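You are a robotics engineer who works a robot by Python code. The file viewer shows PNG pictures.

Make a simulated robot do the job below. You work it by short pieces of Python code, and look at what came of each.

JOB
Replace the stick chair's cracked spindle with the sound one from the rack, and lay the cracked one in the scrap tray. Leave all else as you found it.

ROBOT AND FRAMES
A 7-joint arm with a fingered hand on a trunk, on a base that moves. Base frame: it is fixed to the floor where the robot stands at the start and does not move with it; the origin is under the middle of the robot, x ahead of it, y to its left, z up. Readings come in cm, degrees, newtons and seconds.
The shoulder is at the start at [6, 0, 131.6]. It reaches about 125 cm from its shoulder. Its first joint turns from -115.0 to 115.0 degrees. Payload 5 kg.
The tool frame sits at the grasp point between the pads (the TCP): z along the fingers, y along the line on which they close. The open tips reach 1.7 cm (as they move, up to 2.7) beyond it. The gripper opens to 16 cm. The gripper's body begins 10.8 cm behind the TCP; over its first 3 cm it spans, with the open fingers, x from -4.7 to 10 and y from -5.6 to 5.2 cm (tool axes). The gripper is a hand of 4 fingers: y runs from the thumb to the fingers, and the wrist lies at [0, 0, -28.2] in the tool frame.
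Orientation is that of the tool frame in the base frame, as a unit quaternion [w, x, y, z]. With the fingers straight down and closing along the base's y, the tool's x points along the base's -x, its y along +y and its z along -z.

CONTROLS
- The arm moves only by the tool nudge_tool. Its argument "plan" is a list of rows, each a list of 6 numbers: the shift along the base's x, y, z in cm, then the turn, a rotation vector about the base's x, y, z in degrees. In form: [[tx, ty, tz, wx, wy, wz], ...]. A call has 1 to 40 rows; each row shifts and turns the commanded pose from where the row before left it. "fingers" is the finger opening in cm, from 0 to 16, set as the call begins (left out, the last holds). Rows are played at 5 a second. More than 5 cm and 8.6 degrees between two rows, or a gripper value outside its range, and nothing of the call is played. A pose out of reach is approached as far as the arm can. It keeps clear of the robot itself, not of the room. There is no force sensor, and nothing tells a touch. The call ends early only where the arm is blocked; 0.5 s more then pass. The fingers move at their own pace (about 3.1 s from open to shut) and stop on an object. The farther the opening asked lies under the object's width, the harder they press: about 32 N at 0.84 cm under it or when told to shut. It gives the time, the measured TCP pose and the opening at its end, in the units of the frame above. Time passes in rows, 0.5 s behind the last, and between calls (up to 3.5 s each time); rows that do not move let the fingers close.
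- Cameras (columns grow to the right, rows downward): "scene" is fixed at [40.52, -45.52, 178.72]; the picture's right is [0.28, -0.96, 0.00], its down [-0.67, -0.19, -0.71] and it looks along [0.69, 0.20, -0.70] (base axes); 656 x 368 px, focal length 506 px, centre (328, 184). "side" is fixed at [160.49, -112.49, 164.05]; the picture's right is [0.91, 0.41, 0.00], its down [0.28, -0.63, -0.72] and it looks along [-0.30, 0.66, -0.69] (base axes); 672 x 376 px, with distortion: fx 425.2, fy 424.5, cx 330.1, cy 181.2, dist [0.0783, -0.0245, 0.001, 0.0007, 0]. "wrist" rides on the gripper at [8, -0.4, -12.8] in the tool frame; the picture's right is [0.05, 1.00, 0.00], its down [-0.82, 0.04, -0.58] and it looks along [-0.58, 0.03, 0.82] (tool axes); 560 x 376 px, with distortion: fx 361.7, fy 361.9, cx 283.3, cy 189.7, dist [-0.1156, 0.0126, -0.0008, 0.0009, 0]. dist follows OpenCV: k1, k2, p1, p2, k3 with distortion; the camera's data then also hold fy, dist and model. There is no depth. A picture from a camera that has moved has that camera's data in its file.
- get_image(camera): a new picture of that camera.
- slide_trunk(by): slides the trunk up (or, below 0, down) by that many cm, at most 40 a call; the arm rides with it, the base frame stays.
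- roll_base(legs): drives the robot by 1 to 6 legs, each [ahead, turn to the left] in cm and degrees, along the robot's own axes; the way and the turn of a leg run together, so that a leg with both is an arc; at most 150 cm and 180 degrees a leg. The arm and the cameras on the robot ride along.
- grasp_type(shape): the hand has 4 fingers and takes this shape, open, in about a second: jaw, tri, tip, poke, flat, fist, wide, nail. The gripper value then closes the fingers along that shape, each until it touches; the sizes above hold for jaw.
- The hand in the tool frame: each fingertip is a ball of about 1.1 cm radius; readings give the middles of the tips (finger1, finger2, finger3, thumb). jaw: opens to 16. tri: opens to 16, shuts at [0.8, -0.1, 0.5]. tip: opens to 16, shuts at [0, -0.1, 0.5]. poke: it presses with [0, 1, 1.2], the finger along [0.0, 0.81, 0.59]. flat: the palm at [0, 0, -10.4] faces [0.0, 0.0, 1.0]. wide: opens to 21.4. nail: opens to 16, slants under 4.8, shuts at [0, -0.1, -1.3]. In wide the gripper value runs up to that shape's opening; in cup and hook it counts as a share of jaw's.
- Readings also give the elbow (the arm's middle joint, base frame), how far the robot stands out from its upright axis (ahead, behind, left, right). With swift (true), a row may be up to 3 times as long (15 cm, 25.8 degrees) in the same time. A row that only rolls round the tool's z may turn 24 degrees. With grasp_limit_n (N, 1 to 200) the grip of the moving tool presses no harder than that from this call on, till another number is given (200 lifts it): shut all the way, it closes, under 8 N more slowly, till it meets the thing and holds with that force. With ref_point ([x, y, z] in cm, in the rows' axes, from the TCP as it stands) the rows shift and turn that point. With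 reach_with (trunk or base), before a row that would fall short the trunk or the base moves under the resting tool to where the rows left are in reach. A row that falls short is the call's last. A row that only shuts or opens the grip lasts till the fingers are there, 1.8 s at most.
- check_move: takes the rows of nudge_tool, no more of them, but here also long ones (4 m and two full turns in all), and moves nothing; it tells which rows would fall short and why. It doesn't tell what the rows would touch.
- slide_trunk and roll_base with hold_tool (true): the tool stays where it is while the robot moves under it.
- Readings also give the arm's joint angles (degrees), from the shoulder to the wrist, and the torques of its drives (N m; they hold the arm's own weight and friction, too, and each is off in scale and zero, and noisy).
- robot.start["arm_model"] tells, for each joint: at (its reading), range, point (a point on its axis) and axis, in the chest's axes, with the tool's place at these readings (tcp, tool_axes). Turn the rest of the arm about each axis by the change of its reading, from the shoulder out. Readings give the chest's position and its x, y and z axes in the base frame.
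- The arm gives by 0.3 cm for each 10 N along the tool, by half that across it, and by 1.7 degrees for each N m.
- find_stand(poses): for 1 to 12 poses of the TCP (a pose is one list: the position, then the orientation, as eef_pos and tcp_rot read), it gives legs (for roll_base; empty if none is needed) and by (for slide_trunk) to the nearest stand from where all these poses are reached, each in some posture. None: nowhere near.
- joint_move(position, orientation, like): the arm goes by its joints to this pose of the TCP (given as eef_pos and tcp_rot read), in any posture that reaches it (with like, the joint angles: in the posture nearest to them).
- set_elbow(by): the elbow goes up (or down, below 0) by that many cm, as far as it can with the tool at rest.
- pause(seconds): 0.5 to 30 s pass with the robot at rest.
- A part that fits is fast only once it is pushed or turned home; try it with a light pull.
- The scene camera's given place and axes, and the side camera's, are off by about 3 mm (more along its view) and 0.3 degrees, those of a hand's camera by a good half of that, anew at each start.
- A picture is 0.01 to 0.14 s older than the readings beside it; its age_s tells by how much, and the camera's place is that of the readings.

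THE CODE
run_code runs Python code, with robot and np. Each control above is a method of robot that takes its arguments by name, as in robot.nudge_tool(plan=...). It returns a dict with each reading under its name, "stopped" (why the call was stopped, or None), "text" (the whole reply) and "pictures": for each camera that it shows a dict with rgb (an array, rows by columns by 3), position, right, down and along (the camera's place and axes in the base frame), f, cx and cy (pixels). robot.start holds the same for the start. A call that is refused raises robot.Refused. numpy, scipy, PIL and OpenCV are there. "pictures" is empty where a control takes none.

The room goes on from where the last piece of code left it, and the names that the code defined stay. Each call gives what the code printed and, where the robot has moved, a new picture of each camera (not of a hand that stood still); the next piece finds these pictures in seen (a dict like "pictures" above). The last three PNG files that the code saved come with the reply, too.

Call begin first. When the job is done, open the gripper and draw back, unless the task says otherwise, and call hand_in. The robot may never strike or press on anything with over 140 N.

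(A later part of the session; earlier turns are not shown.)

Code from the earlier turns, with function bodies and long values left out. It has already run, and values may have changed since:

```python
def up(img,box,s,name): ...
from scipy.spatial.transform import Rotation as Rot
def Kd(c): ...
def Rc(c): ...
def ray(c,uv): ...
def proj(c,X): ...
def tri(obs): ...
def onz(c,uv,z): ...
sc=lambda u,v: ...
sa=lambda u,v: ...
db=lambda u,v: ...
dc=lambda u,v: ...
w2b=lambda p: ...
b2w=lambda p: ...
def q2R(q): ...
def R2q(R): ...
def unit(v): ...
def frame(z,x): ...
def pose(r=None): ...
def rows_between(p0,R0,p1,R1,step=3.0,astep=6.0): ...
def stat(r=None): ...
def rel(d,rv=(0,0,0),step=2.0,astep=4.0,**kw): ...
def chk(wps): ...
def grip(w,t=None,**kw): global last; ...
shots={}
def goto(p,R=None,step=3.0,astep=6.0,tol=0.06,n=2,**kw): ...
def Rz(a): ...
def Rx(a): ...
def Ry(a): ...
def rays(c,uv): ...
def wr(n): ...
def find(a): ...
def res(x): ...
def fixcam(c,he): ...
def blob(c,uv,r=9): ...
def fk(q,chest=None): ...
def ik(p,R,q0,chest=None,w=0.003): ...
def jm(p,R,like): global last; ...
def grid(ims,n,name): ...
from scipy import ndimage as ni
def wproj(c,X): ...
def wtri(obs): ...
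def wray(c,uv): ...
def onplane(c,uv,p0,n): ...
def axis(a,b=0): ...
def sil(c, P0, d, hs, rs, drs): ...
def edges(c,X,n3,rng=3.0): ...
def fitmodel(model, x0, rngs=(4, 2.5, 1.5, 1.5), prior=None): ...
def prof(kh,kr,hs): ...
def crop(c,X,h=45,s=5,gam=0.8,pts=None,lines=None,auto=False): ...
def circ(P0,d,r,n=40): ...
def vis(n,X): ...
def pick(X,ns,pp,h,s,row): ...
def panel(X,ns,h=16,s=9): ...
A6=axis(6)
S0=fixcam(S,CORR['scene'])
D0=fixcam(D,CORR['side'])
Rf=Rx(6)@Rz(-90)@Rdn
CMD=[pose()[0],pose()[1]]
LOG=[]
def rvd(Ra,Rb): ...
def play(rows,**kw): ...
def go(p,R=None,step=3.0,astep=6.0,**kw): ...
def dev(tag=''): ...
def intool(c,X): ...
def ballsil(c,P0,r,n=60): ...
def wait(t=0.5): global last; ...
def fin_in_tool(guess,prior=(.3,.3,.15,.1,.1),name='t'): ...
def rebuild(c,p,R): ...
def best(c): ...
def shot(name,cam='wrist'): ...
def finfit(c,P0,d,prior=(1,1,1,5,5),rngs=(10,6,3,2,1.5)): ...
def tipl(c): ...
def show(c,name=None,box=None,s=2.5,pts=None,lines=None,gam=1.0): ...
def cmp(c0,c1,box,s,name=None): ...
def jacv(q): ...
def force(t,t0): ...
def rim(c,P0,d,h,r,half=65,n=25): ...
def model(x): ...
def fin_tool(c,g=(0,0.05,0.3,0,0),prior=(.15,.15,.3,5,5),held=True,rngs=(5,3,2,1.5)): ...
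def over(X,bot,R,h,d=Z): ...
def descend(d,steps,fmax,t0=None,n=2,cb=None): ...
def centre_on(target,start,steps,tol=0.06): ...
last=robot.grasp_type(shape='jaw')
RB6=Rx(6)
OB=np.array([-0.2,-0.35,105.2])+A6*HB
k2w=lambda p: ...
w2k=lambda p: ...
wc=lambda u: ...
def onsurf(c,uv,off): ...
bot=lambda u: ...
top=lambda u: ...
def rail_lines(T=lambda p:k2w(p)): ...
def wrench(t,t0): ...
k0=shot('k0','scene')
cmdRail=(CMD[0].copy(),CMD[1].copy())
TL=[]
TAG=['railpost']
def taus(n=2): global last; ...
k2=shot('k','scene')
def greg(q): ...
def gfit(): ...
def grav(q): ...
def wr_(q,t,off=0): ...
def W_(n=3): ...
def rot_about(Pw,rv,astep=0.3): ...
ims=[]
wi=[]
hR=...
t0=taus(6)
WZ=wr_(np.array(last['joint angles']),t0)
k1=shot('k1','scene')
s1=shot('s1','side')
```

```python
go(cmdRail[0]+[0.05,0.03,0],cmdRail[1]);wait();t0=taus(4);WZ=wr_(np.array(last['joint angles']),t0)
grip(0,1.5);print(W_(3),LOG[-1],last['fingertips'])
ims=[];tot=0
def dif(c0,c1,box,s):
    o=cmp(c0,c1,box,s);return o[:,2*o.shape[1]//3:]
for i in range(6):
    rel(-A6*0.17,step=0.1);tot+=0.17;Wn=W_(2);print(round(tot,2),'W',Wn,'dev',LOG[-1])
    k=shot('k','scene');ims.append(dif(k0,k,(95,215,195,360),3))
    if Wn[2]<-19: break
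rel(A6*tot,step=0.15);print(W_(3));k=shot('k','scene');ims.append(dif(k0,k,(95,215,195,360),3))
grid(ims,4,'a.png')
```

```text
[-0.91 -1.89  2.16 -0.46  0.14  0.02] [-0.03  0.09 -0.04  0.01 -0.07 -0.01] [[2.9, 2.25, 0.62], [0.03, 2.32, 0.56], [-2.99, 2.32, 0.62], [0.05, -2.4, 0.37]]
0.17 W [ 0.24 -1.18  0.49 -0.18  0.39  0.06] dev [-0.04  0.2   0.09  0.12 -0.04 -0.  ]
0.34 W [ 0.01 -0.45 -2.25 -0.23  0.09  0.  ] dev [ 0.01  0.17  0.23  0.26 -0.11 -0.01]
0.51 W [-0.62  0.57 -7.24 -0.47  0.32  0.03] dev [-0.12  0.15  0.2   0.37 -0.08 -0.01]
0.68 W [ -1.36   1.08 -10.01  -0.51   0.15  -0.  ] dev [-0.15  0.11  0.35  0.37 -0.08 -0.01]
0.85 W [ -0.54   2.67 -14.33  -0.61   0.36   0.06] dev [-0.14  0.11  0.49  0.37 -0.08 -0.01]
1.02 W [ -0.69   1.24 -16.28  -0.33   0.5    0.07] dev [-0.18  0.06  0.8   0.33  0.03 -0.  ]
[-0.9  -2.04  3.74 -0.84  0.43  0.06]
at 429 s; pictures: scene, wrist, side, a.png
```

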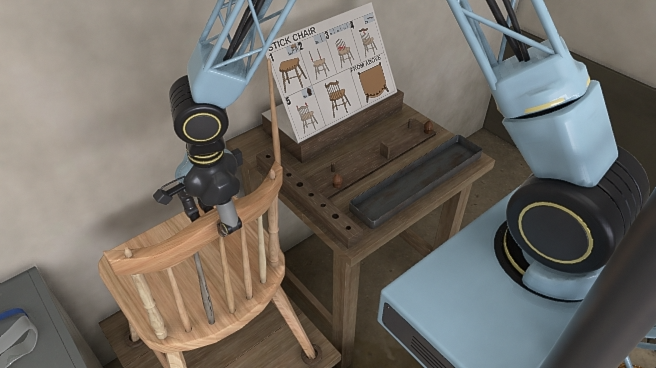

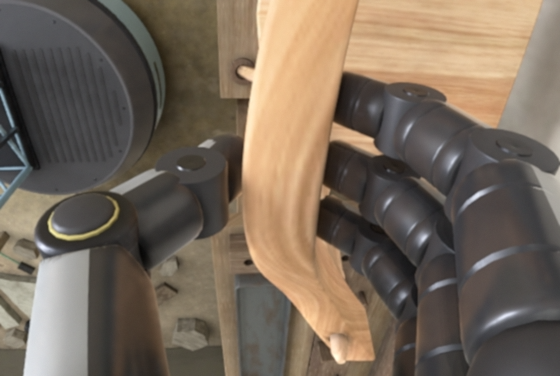

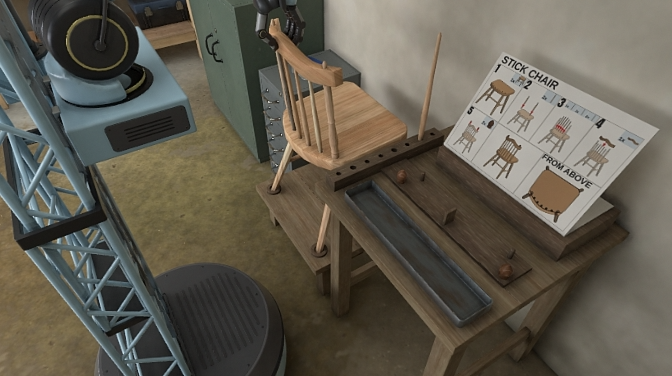

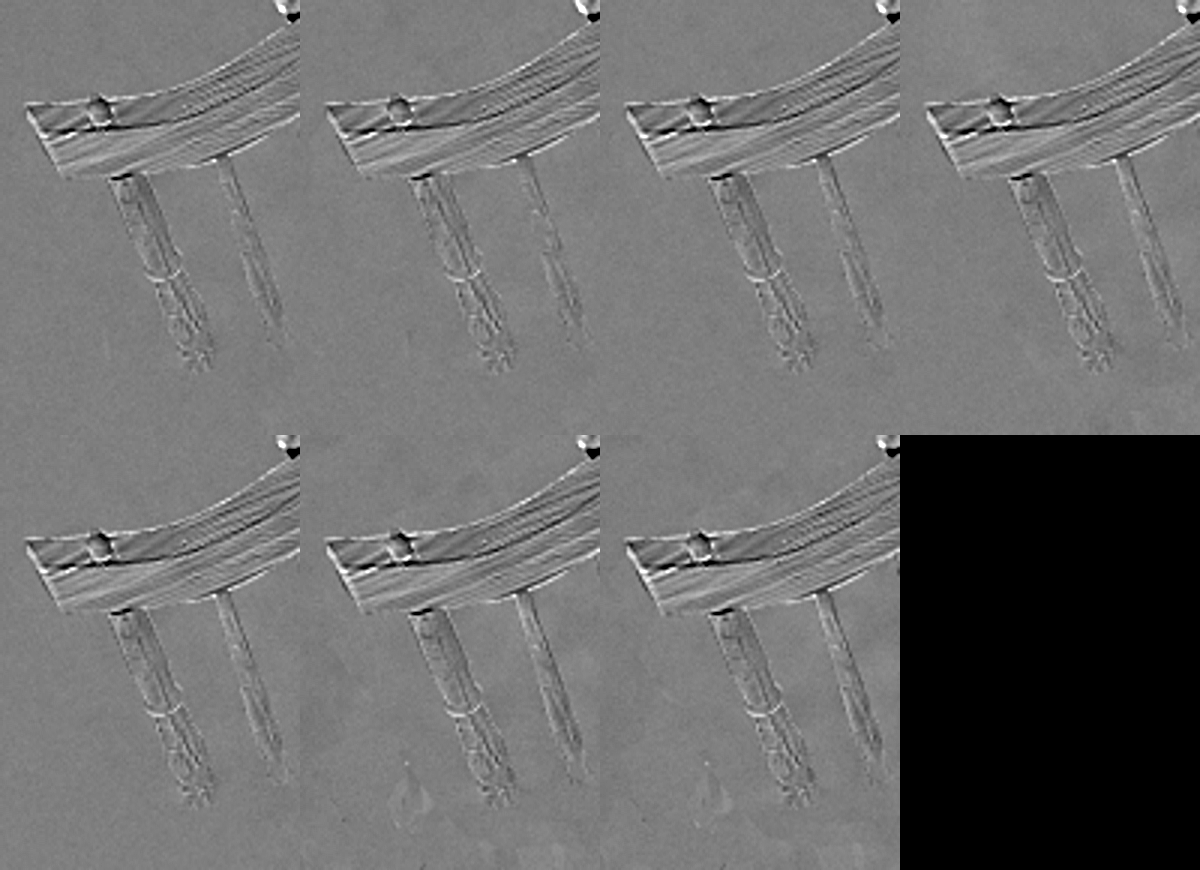

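```python
def axprof(c,u,w,a0=-34,a1=-9):
    aa=np.arange(a0,a1,0.05);g=c['rgb'].astype(float).mean(2);out=[]
    o=w2k(b2w(c['position']));s_=unit(np.cross([0,0,1],o-np.array([u,w,-20])))
    for d_ in (-0.5,-0.25,0,0.25,0.5):
        uv=wproj(c,k2w(np.c_[0*aa+u,0*aa+w,aa]+s_*d_));out.append(ni.map_coordinates(g,[uv[:,1]-.5,uv[:,0]-.5],order=3))
    o=np.mean(out,0);return o-ni.gaussian_filter1d(o,25)
def rise(c0,c1,u,w=0):
    a=axprof(c0,u,w,-34,-12);b=axprof(c1,u,w,-35,-9)
    cc=[np.corrcoef(a,b[i:i+len(a)])[0,1] for i in range(len(b)-len(a))];i=int(np.argmax(cc));return round(i*0.05-1,2),round(cc[i],2)
print('now vs start',rise(S0,k1,-16.5),rise(S0,k1,16.5),rise(S0,k0,-16.5),rise(D0,s1,16.5),'lifted',rise(k1,k2,-16.5),rise(k1,k2,16.5))
grip(4.2,1.0);wait();t0=taus(4);WZ=wr_(np.array(last['joint angles']),t0);k1=shot('k1','scene');s1=shot('s1','side');c0=shot('rail_pre2')
grip(0,1.5);print(W_(3),LOG[-1]);c1=shot('rail_closed2')
cmp(c0,c1,(180,0,440,376),2.2,'a.png');
```

```text
now vs start (-0.1, np.float64(0.93)) (0.0, np.float64(0.99)) (0.0, np.float64(0.97)) (0.0, np.float64(0.92)) lifted (1.6, np.float64(0.9)) (0.0, np.float64(0.99))
[-0.07 -1.31  1.49 -0.06  0.01  0.04] [-0.21  0.15 -0.05  0.29 -0.22 -0.12]
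at 439 s; pictures: scene, wrist, side, a.png
```

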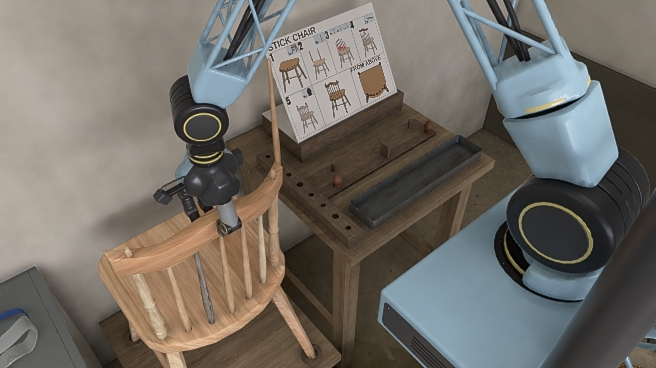

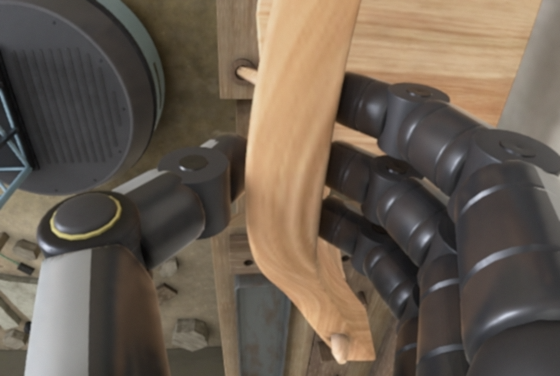

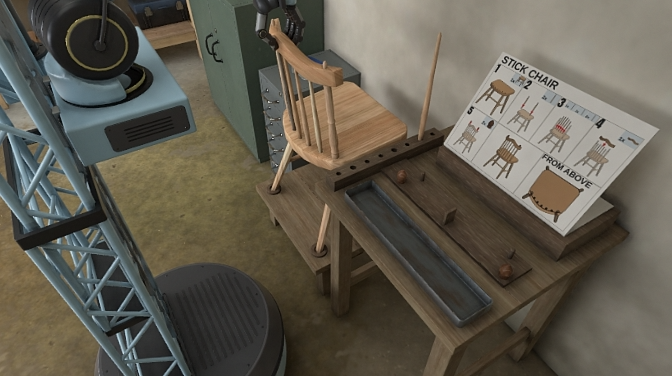

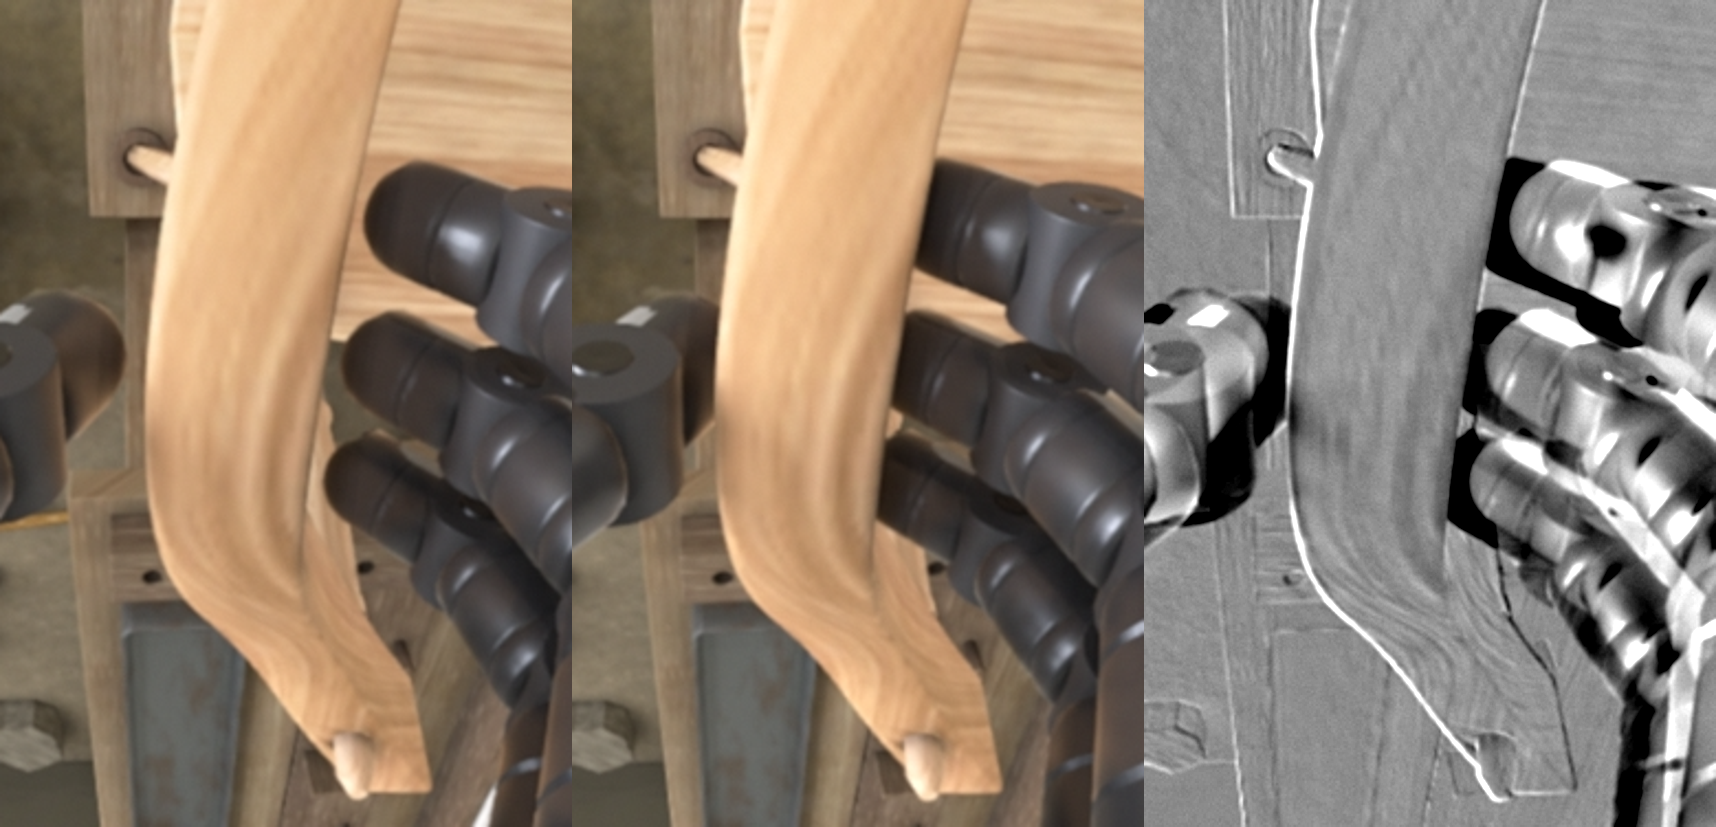

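```python
hR=0.0
cmdRail=(CMD[0].copy(),CMD[1].copy())
rot_about(k2w([0,0,-2.5]),(0.6,0,0));rel([0,0.05,0]);print(W_(3),LOG[-1])
RP=[]
def lift_rail(steps):
    global hR
    for s_ in steps:
        rel(A6*s_,step=0.13);hR+=s_;Wn=W_(2);k=shot('k','scene');c=shot('t');a,b=rise(k1,k,-16.5)[0],rise(k1,k,16.5)[0]
        RP.append((hR,CMD[0].copy(),CMD[1].copy(),c['pose']))
        print(round(hR,2),'posts',a,b,'W',Wn,'dev',LOG[-1])
        if max(a,b)>0.12 or Wn[2]>7.5: return False
    return True
ok=lift_rail([0.25]*14)
cmp(k1,shots['k'],(90,150,330,368),2.6,'a.png');cmp(c1,shots['t'],(180,0,440,376),2.2,'b.png');
```

```text
[ 0.27 -0.33  0.66 -0.18  0.01  0.02] [-0.09  0.08  0.14  0.31 -0.27 -0.02]
0.25 posts -0.05 0.0 W [-0.31 -0.42  3.76 -0.46 -0.08  0.04] dev [-0.08  0.04 -0.16  0.16 -0.2  -0.01]
0.5 posts -0.05 0.0 W [ 0.63 -1.5   4.13 -0.06  0.14  0.01] dev [-0.18  0.22 -0.1   0.2  -0.31 -0.02]
0.75 posts -0.05 0.0 W [ 0.65 -1.25  7.07 -0.61 -0.3  -0.01] dev [-0.2   0.09 -0.42  0.2  -0.31 -0.02]
1.0 posts 0.2 0.0 W [ 0.41 -1.58  6.93 -0.35 -0.3   0.01] dev [-0.06  0.15 -0.18  0.2  -0.31 -0.02]
at 449 s; pictures: scene, wrist, side, a.png, b.png
```

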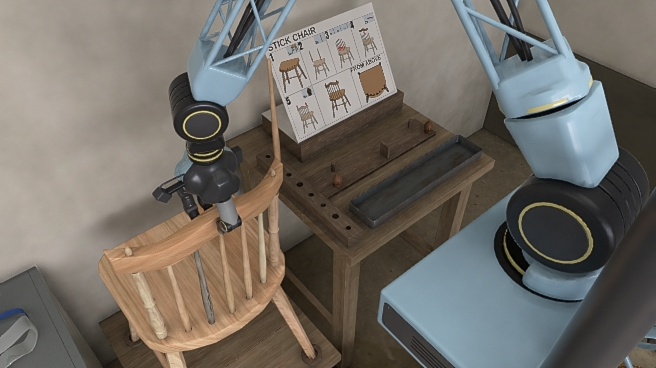

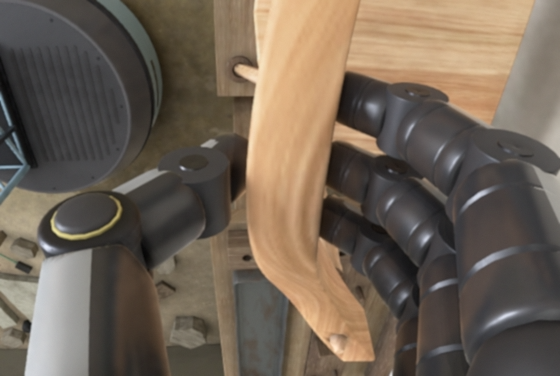

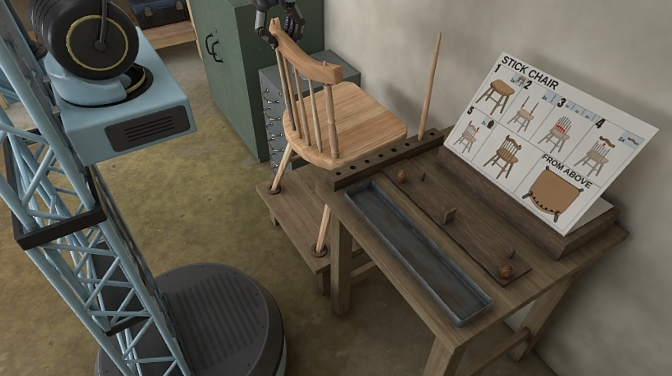

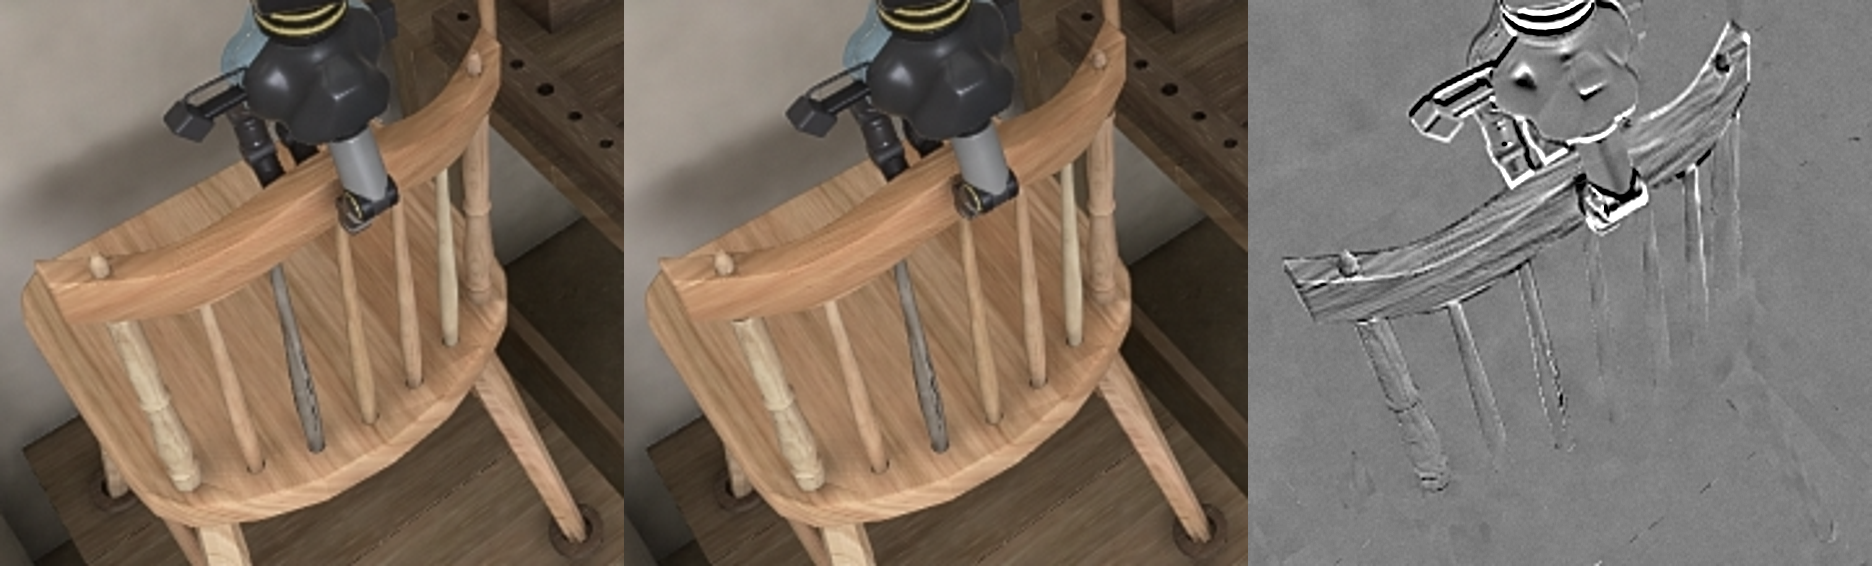

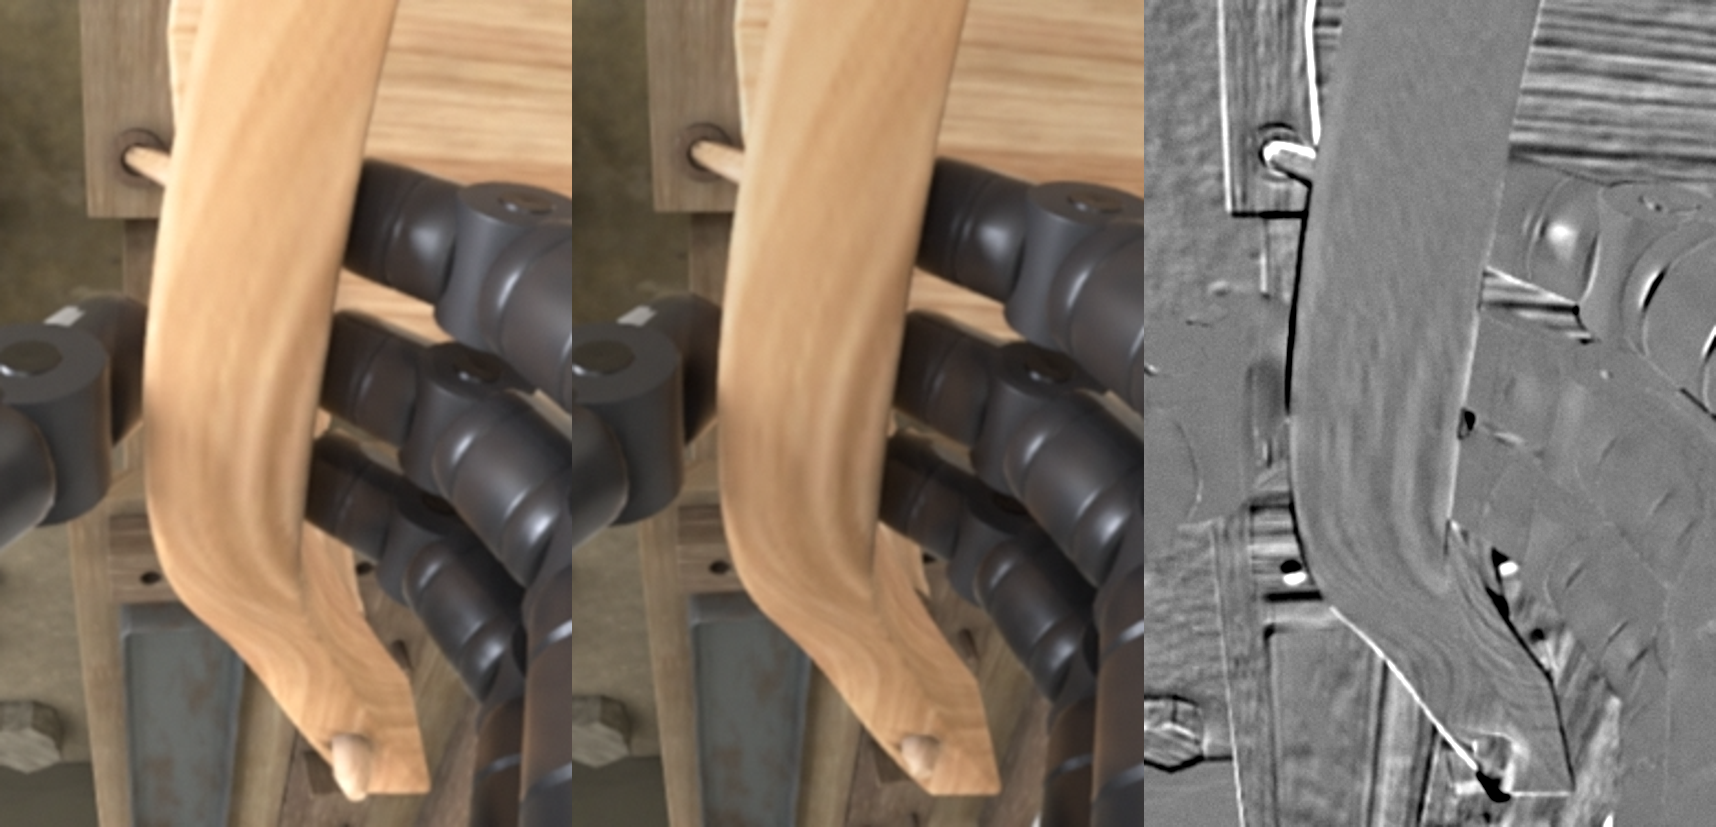

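```python
rel(-A6*0.35,step=0.13);hR-=0.35;rot_about(k2w([-16.5,0,hR-2.5]),(0,0.45,0));hR-=16.5*np.radians(0.45)
def st(tag=''):
    Wn=W_(3);k=shot('k','scene');c=shot('t');a,b=rise(k1,k,-16.5)[0],rise(k1,k,16.5)[0];print(tag,round(hR,2),'posts',a,b,'W',Wn,'dev',LOG[-1],'k',w2k(c['pose'][0]));return Wn
st()
for i in range(4):
    rel(RB6[:,1]*0.12);Wn=st('v+%.2f'%(0.12*(i+1)))
    if Wn[1]>2.0: break
nv_=i+1
cmp(k1,shots['k'],(90,150,330,368),2.6,'a.png');cmp(c1,shots['t'],(180,0,440,376),2.2,'b.png');
```

```text
0.52 posts 0.05 0.0 W [ 0.19 -2.32  4.53 -0.02  0.12  0.05] dev [-0.2   0.2  -0.32 -0.18  0.09  0.03] k [-0.11 -5.11  2.77]
v+0.12 0.52 posts 0.05 0.0 W [-0.05 -1.57  4.65 -0.05  0.15  0.03] dev [-0.21  0.12 -0.2  -0.18  0.09  0.03] k [-0.11 -5.02  2.8 ]
v+0.24 0.52 posts 0.1 0.0 W [ 0.11 -0.58  3.75  0.23  0.08  0.05] dev [-0.13  0.08 -0.16 -0.26 -0.05 -0.09] k [-0.03 -4.99  2.8 ]
v+0.36 0.52 posts 0.15 0.0 W [ 0.73 -0.74  4.16  0.48  0.31  0.06] dev [-0.17  0.14 -0.09 -0.26 -0.05 -0.09] k [-0.07 -4.82  2.9 ]
v+0.48 0.52 posts 0.15 0.1 W [ 0.72 -0.67  3.9   0.38  0.34  0.09] dev [-0.11  0.14 -0.29 -0.37 -0.08 -0.09] k [ 0.03 -4.65  2.76]
at 460 s; pictures: scene, wrist, side, a.png, b.png
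```

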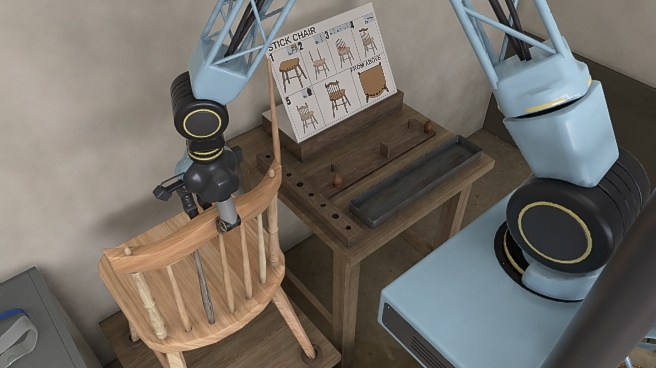

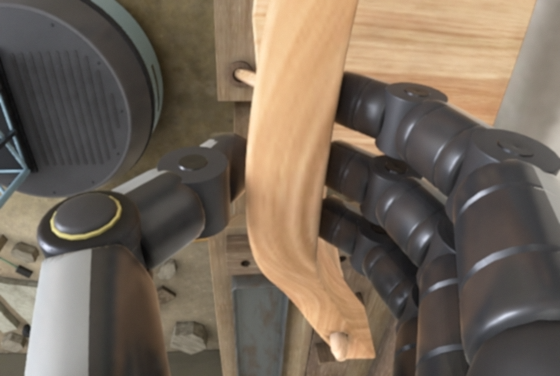

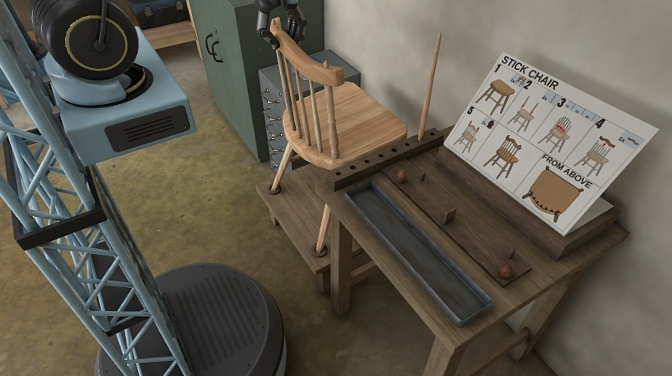

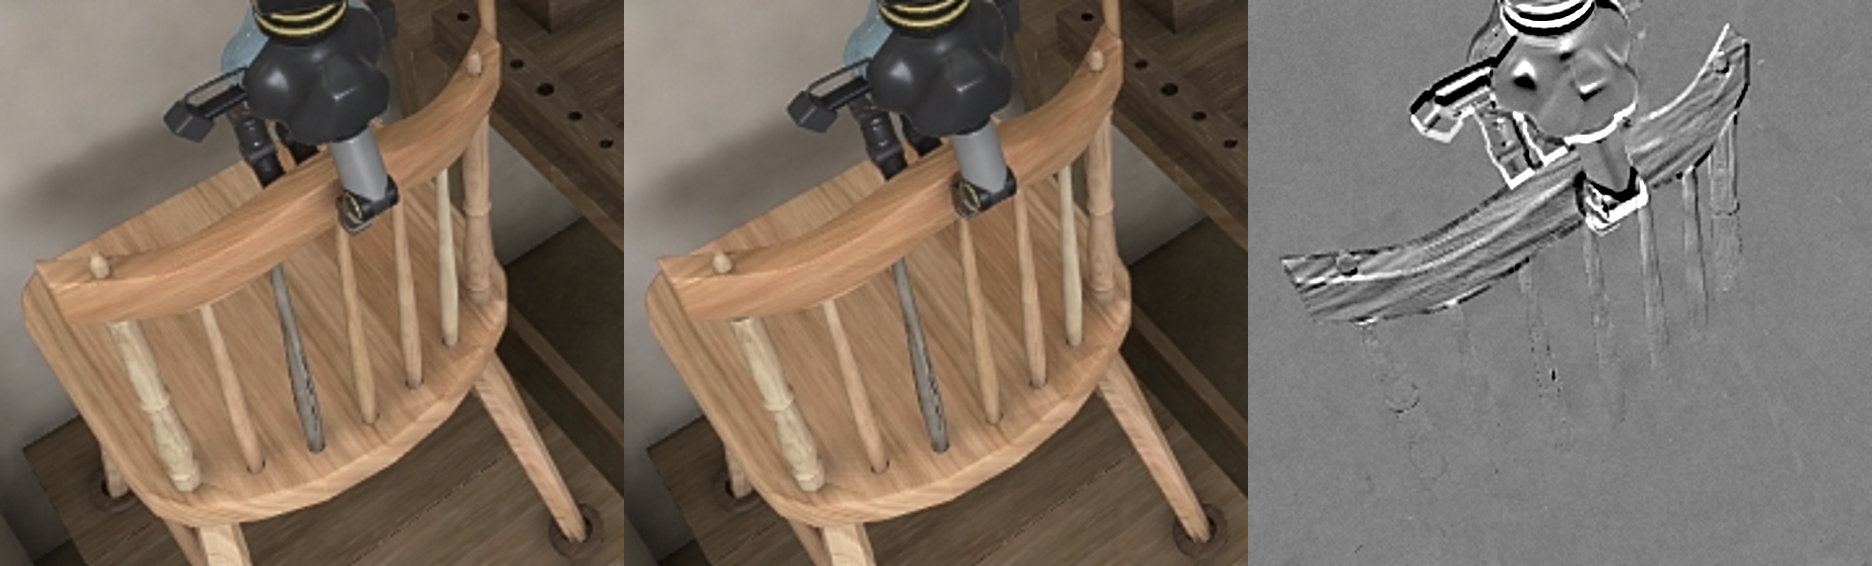

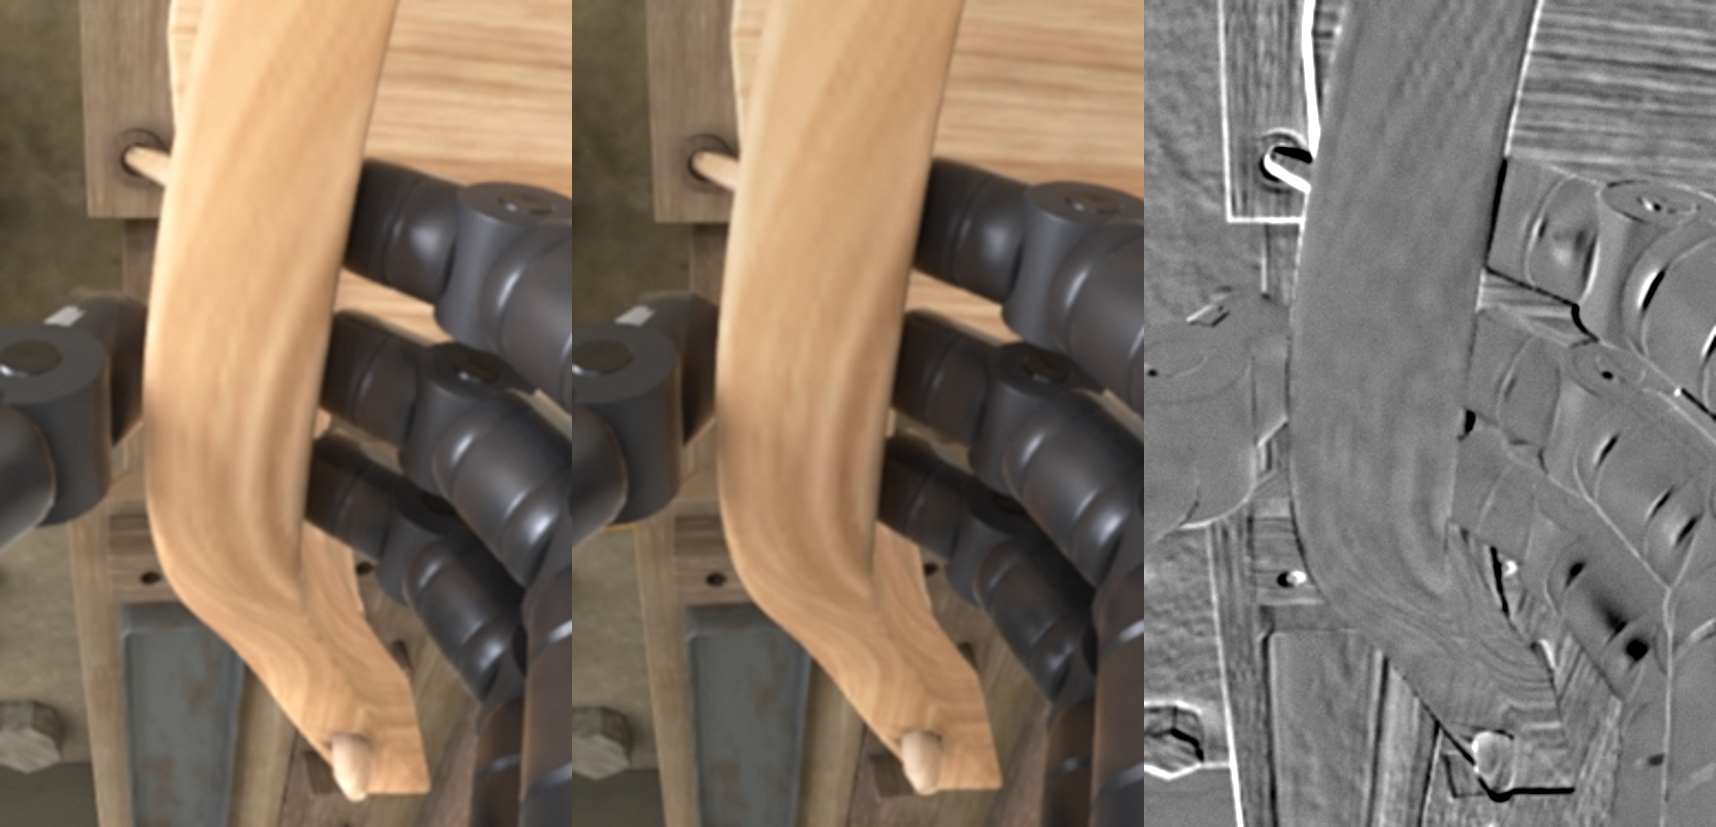

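```python
def rise(c0,c1,u,w=0):
    a=axprof(c0,u,w,-36.2,-27);b=axprof(c1,u,w,-36.7,-24)
    cc=[np.corrcoef(a,b[i:i+len(a)])[0,1] for i in range(len(b)-len(a))];i=int(np.argmax(cc));return round(i*0.05-0.5,2),round(float(cc[i]),2)
print(rise(k1,shots['k'],-16.5),rise(k1,shots['k'],16.5),rise(k1,k2,-16.5),rise(S0,k1,-16.5),rise(S0,k1,16.5))
def seg(u0,u1,o_,f,n):
    u=np.linspace(u0,u1,n);X=np.c_[u,wc(u)+o_,f(u)];return X,np.tile([0,np.sign(o_),0.],(n,1))
parts=[seg(2,15,-1.38,top,30),seg(18,19.5,-1.38,top,4),seg(-8,-4.5,1.38,bot,8),seg(14,19.5,1.38,bot,12),seg(-8,-3,-1.38,top,8),
 (np.c_[np.full(8,20.),np.linspace(1.7,3.3,8),np.full(8,-0.1)],np.tile([1.,0,0],(8,1))),
 (np.c_[np.full(8,20.),np.full(8,3.65),np.linspace(-4.8,-0.6,8)],np.tile([0,1.,0],(8,1)))]
RX=np.vstack([p[0] for p in parts]);RN=np.vstack([p[1] for p in parts])
def tang_normals():
    out=[]
    for X,n in parts:
        t=np.gradient(X,axis=0);t/=np.linalg.norm(t,axis=1)[:,None];out.append(t)
    return np.vstack(out)
RT=tang_normals()
def silnorm(c,Xw,Tw,Nw):
    n=np.cross(Tw,Xw-b2w(c['position']));n/=np.linalg.norm(n,axis=1)[:,None];return n
c0=shots['rail_pre2'];Xw=k2w(RX);n3=silnorm(c0,Xw,RT@RB6.T,None);e,n,ok=edges(c0,Xw,n3,4.0)
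for i in range(len(RX)):
    o_,v_=wray(c0,e[i]);RX[i]=w2k(o_+v_*((Xw[i]-o_)@v_))
RX,RT=RX[ok],RT[ok];print(ok.sum(),len(ok))
GC=np.array([0,-5.1,2.1])
p0_,R0_=c0['pose'];RinT=(R0_.T@RB6,(OB-p0_)@R0_)   # rail frame in the tool at grasp
def rail_pose(c,prior=(.05,.08,.1,1,1.5,1),verbose=False):
    p,R=c['pose']
    def T(x):
        Rr=Rot.from_rotvec(x[3:],degrees=True).as_matrix();Rw=R@RinT[0]@Rr;ow=p+R@(RinT[1]+RinT[0]@(GC+x[:3]-Rr@GC));return ow,Rw
    def m(x):
        ow,Rw=T(x);Xw=ow+RX@Rw.T;return [(c,Xw,silnorm(c,Xw,RT@Rw.T,None),np.ones(len(RX),bool))]
    x,sd,md,n=fitmodel(m,np.zeros(6),rngs=(4,2,1.5),prior=prior);ow,Rw=T(x);c['sil']=m(x)[0][1]
    if verbose: print('  in hand',x,'sd',sd,round(md,2),n)
    return ow,Rw,x
def rail_k(c):
    ow,Rw,x=rail_pose(c);return w2k(ow+Rw@[0,0,-2.5])+[0,0,2.5],rvd(RB6.T@Rw,np.eye(3)),x
for k in ['rail_pre2','rail_closed2','rail_pre','rail_closed','railup1.3','railup1.8','railup3.3','t']:
    rail_pose(shots[k],verbose=True);print(k,*rail_k(shots[k])[:2])
show(shots['t'],'a.png',(180,0,440,376),2.5,pts=shots['t']['sil']);
```

```text
(0.05, 0.98) (0.0, 0.98) (1.75, 0.88) (-0.1, 0.97) (0.0, 0.99)
64 78
  in hand [-0. -0.  0.  0.  0. -0.] sd [0.04 0.   0.04 0.11 0.06 0.05] 0.0 69
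rail_pre2 [-0. -0.  0.] [ 0.  0. -0.]
  in hand [-0.   -0.05  0.07 -0.3  -0.   -0.02] sd [0.04 0.01 0.04 0.12 0.07 0.06] 0.07 69
rail_closed2 [-0.04 -0.07 -0.06] [-0.2   0.15 -0.  ]
  in hand [-0.   -0.04 -0.02 -0.19 -0.04 -0.14] sd [0.04 0.01 0.04 0.12 0.07 0.06] 0.05 69
rail_pre [ 0.04  0.15 -0.03] [ 0.41  0.13 -0.15]
  in hand [ 0.01 -0.09  0.02 -0.51 -0.04 -0.14] sd [0.04 0.01 0.04 0.13 0.07 0.06] 0.07 69
rail_closed [ 0.07  0.12 -0.05] [ 0.22  0.09 -0.16]
  in hand [-0.01 -0.12  0.01 -1.29 -0.13 -0.07] sd [0.04 0.01 0.04 0.15 0.08 0.07] 0.09 67
railup1.3 [0.13 0.09 0.98] [-1.37 -0.13 -0.16]
  in hand [-0.01 -0.12  0.01 -1.18 -0.69 -0.14] sd [0.04 0.01 0.04 0.16 0.08 0.07] 0.08 67
railup1.8 [0.07 0.12 1.67] [-1.26 -0.79 -0.27]
  in hand [ 0.   -0.13  0.   -1.15 -0.62  0.04] sd [0.04 0.01 0.04 0.14 0.08 0.07] 0.08 65
railup3.3 [0.05 0.01 3.08] [-1.21 -0.68  0.02]
  in hand [ 0.02 -0.08  0.04 -1.52 -0.07  0.27] sd [0.05 0.01 0.05 0.14 0.08 0.07] 0.08 69
t [0.1  0.3  0.08] [-1.37  0.52  0.2 ]
at 460 s; pictures: a.png
```

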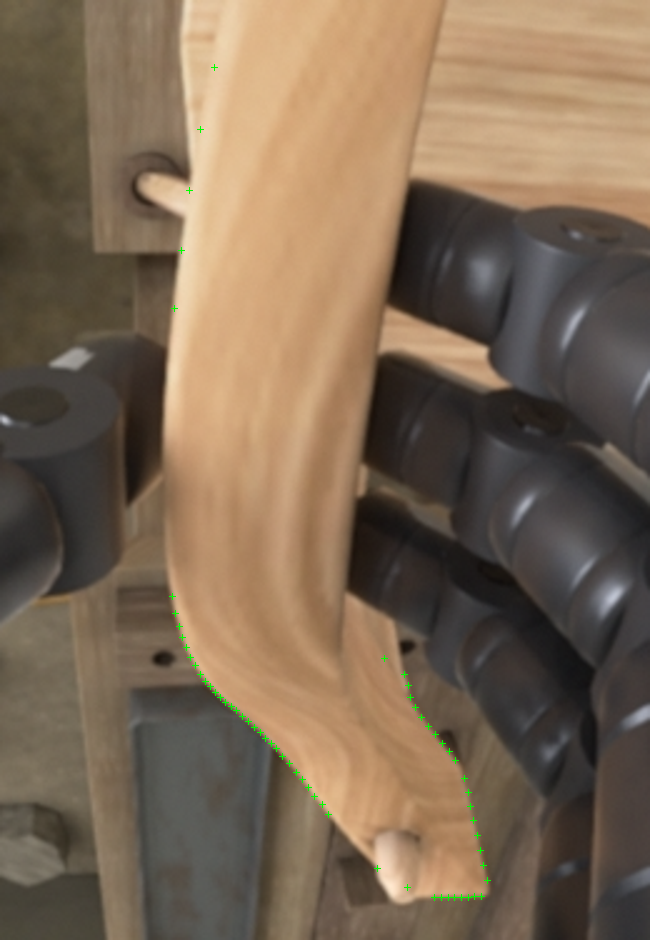

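```python
def rail_state():
    wait();c=shot('t');pos,rv,x=rail_k(c);return pos,rv,x
def rail_servo(tp,trv,n=2,gain=0.8,za=False,frame_=(OB,RB6)):
    for i in range(n):
        pos,rv,x=rail_state();ep=(np.array(tp,float)-pos)*gain;er=(np.array(trv)-rv)*gain
        if not za: ep[2]=0
        print('   rail',pos,rv,'inhand',x[3:])
        Rr=Rot.from_rotvec(RB6@er,degrees=True).as_matrix();Pw=k2w(pos+[0,0,-2.5])
        go(Pw+Rr@(CMD[0]-Pw)+RB6@ep,Rr@CMD[1],step=0.2,astep=0.4)
rel(A6*0.2,step=0.1)
rail_servo([0,0.15,0],[-0.25,0.05,0],n=4)
pos,rv,x=rail_state();print(pos,rv,x);hR=pos[2];st();print(rvd(CMD[1],Rf))
```

```text
rail [-0.05  0.27  0.46] [-1.28  0.54  0.23] inhand [-1.46 -0.1   0.23]
   rail [0.04 0.26 0.34] [-0.41  0.12 -0.22] inhand [-1.47  0.04  0.22]
   rail [-0.01  0.12  0.35] [-0.17 -0.01  0.29] inhand [-1.71 -0.12  0.31]
   rail [0.03 0.11 0.29] [-0.28  0.08 -0.18] inhand [-1.61 -0.04  0.28]
[0.03 0.11 0.3 ] [-0.27  0.09 -0.18] [ 0.01 -0.09  0.04 -1.61 -0.03  0.28]
 0.3 posts 0.0 0.0 W [ 0.59 -0.94  3.35  0.8   0.14  0.03] dev [-0.11  0.09 -0.23 -0.05 -0.11 -0.49] k [-0.11 -4.94  2.88]
[ 1.16  0.04 -0.13]
at 468 s; pictures: scene, wrist, side
```

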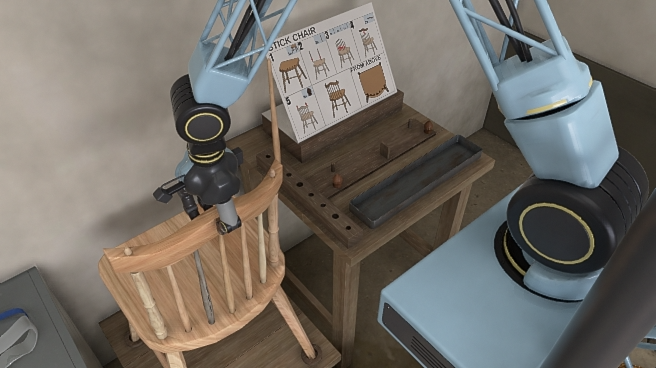

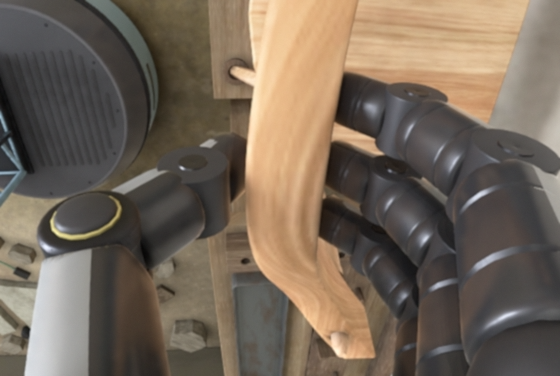

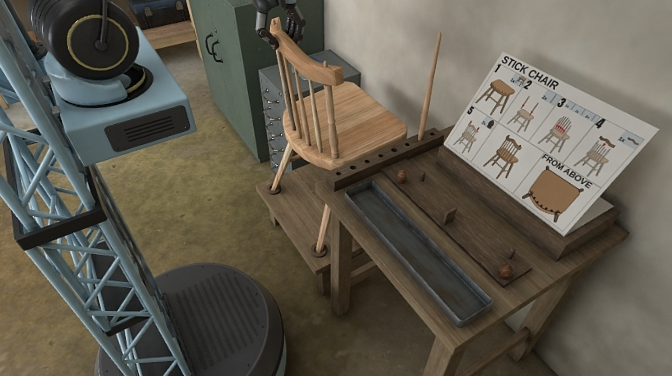

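```python
RP=[]
def lift_rail(steps,corr=True):
    global hR
    for s_ in steps:
        rel(A6*s_,step=0.13);Wn=W_(2);k=shot('k','scene');c=shot('t');pos,rv,x=rail_k(c);hR=pos[2];a,b=rise(k1,k,-16.5)[0],rise(k1,k,16.5)[0]
        RP.append((pos,rv,CMD[0].copy(),CMD[1].copy(),c['pose'],c,k))
        print('rail',pos,rv,'inhand',x[3:],'posts',a,b,'F',Wn[:3])
        if max(a,b)>0.12 or Wn[2]>6.5: return False
        er=np.array([-0.25,0.05,0])-rv;er[2]=0;er[np.abs(er)<0.25]=0
        if corr and er.any(): rot_about(k2w(pos+[0,0,-2.5]),RB6@er*0.7)
    return True
ok=lift_rail([0.25]*8+[0.35]*5)
cmp(k1,shots['k'],(90,150,330,368),2.6,'a.png');
```

```text
rail [-0.03  0.23  0.54] [-0.31  0.07 -0.21] inhand [-1.61 -0.03  0.27] posts 0.05 0.0 F [ 0.05 -0.31  3.52]
rail [0.03 0.21 0.93] [-0.3   0.07 -0.21] inhand [-1.62 -0.02  0.3 ] posts 0.0 0.0 F [ 0.43 -0.71  2.85]
rail [0.06 0.21 1.08] [-0.34  0.04 -0.18] inhand [-1.66 -0.06  0.3 ] posts 0.05 0.0 F [-0.05 -0.36  3.23]
rail [-0.05  0.09  1.48] [-0.33  0.02 -0.13] inhand [-1.68 -0.08  0.34] posts 0.0 0.0 F [-0.16  0.    2.83]
rail [-0.06  0.08  1.76] [-0.32  0.   -0.13] inhand [-1.68 -0.08  0.33] posts 0.0 0.0 F [-0.15 -0.14  2.71]
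rail [0.   0.11 1.92] [-0.37 -0.01 -0.11] inhand [-1.73 -0.1   0.34] posts 0.0 0.0 F [ 0.6  -0.69  3.12]
rail [-0.09  0.2   2.1 ] [-0.4   0.02 -0.15] inhand [-1.74 -0.1   0.31] posts 0.05 0.0 F [ 0.1  -0.61  2.98]
rail [-0.13  0.23  2.37] [-0.36  0.03 -0.12] inhand [-1.7  -0.08  0.29] posts 0.05 0.0 F [-0.09 -0.51  3.24]
rail [-0.06  0.1   2.8 ] [-0.44 -0.06 -0.19] inhand [-1.77 -0.1   0.33] posts 0.0 0.0 F [ 0.33 -0.75  3.46]
rail [0.16 0.09 3.08] [-0.14 -0.26 -0.46] inhand [-1.43 -0.33  0.04] posts 0.05 0.0 F [ 0.44 -0.89  2.86]
rail [0.01 0.21 3.49] [ 0.1   0.18 -0.05] inhand [-1.34 -0.34 -0.04] posts 0.05 0.0 F [ 0.22 -0.45  2.25]
rail [-0.13  0.23  3.89] [ 0.02  0.14 -0.06] inhand [-1.37 -0.35 -0.03] posts 0.05 0.0 F [ 0.64 -0.59  3.03]
rail [-0.1  0.2  4.3] [-0.11  0.19 -0.09] inhand [-1.39 -0.36 -0.03] posts 0.05 0.0 F [ 0.05 -0.78  3.3 ]
at 492 s; pictures: scene, wrist, side, a.png
```

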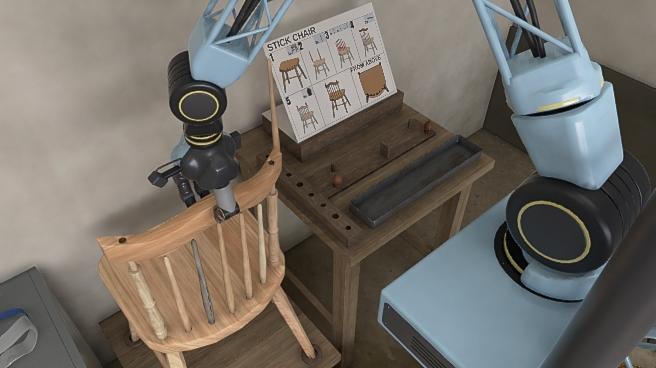

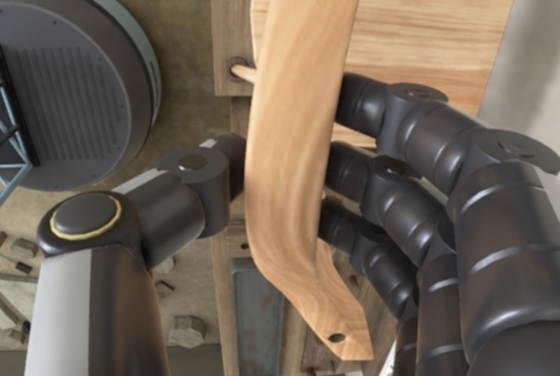

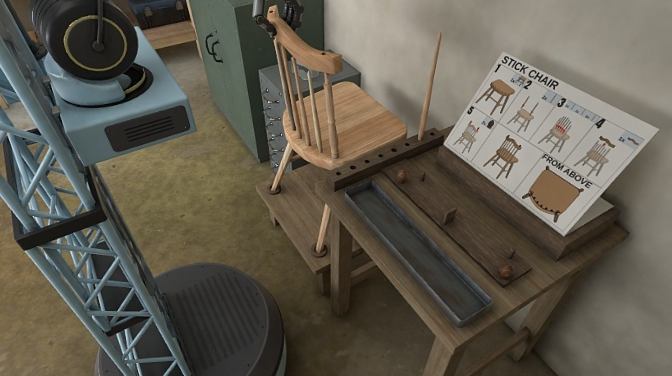

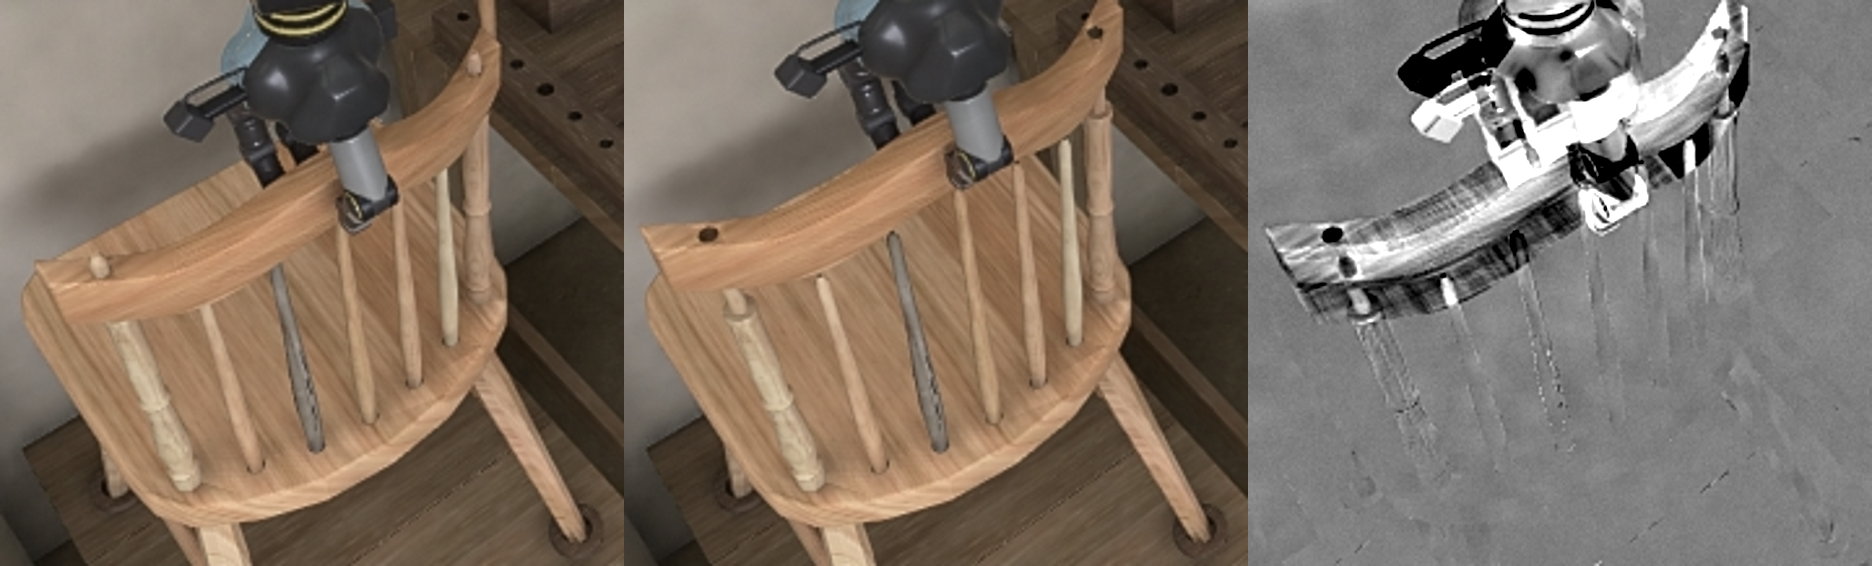

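```python
ok=lift_rail([0.5]*6,corr=False)
if ok:
    rel(A6*3,step=0.5);wait();TAG[0]='railfree';print(W_(4));c=shot('railfree');print(rail_k(c))
k=shot('kfree','scene');s=shot('sfree','side')
cmp(k1,k,(90,120,330,368),2.6,'a.png');show(s,'b.png',(255,0,375,180),6);
```

```text
rail [-0.11  0.23  4.72] [-0.17  0.14 -0.08] inhand [-1.48 -0.41 -0.04] posts 0.0 0.0 F [ 0.43 -0.76  3.88]
rail [-0.17  0.18  5.32] [-0.22  0.11 -0.05] inhand [-1.5  -0.4  -0.06] posts 0.05 0.0 F [ 0.17 -0.13  3.32]
rail [-0.17  0.21  5.74] [-0.13  0.21 -0.11] inhand [-1.4  -0.34 -0.12] posts 0.05 0.0 F [ 0.8  -0.71  3.25]
rail [-0.17  0.15  6.23] [-0.15  0.16 -0.12] inhand [-1.42 -0.37 -0.1 ] posts 0.0 0.0 F [ 0.05 -0.84  2.74]
rail [-0.2   0.17  6.66] [-0.31  0.09 -0.08] inhand [-1.55 -0.43 -0.04] posts 0.0 0.0 F [-0.11 -0.61  2.84]
rail [-0.18  0.16  7.09] [-0.18  0.31  0.01] inhand [-1.41 -0.25  0.  ] posts 0.0 0.0 F [ 0.04 -0.82  3.16]
[ 0.46 -0.84  3.11  0.67  0.1   0.03]
(array([-0.03,  0.19, 10.21]), array([-0.29,  0.27,  0.02]), array([ 0.01, -0.11,  0.02, -1.54, -0.24,  0.02]))
at 509 s; pictures: scene, wrist, side, a.png, b.png
```

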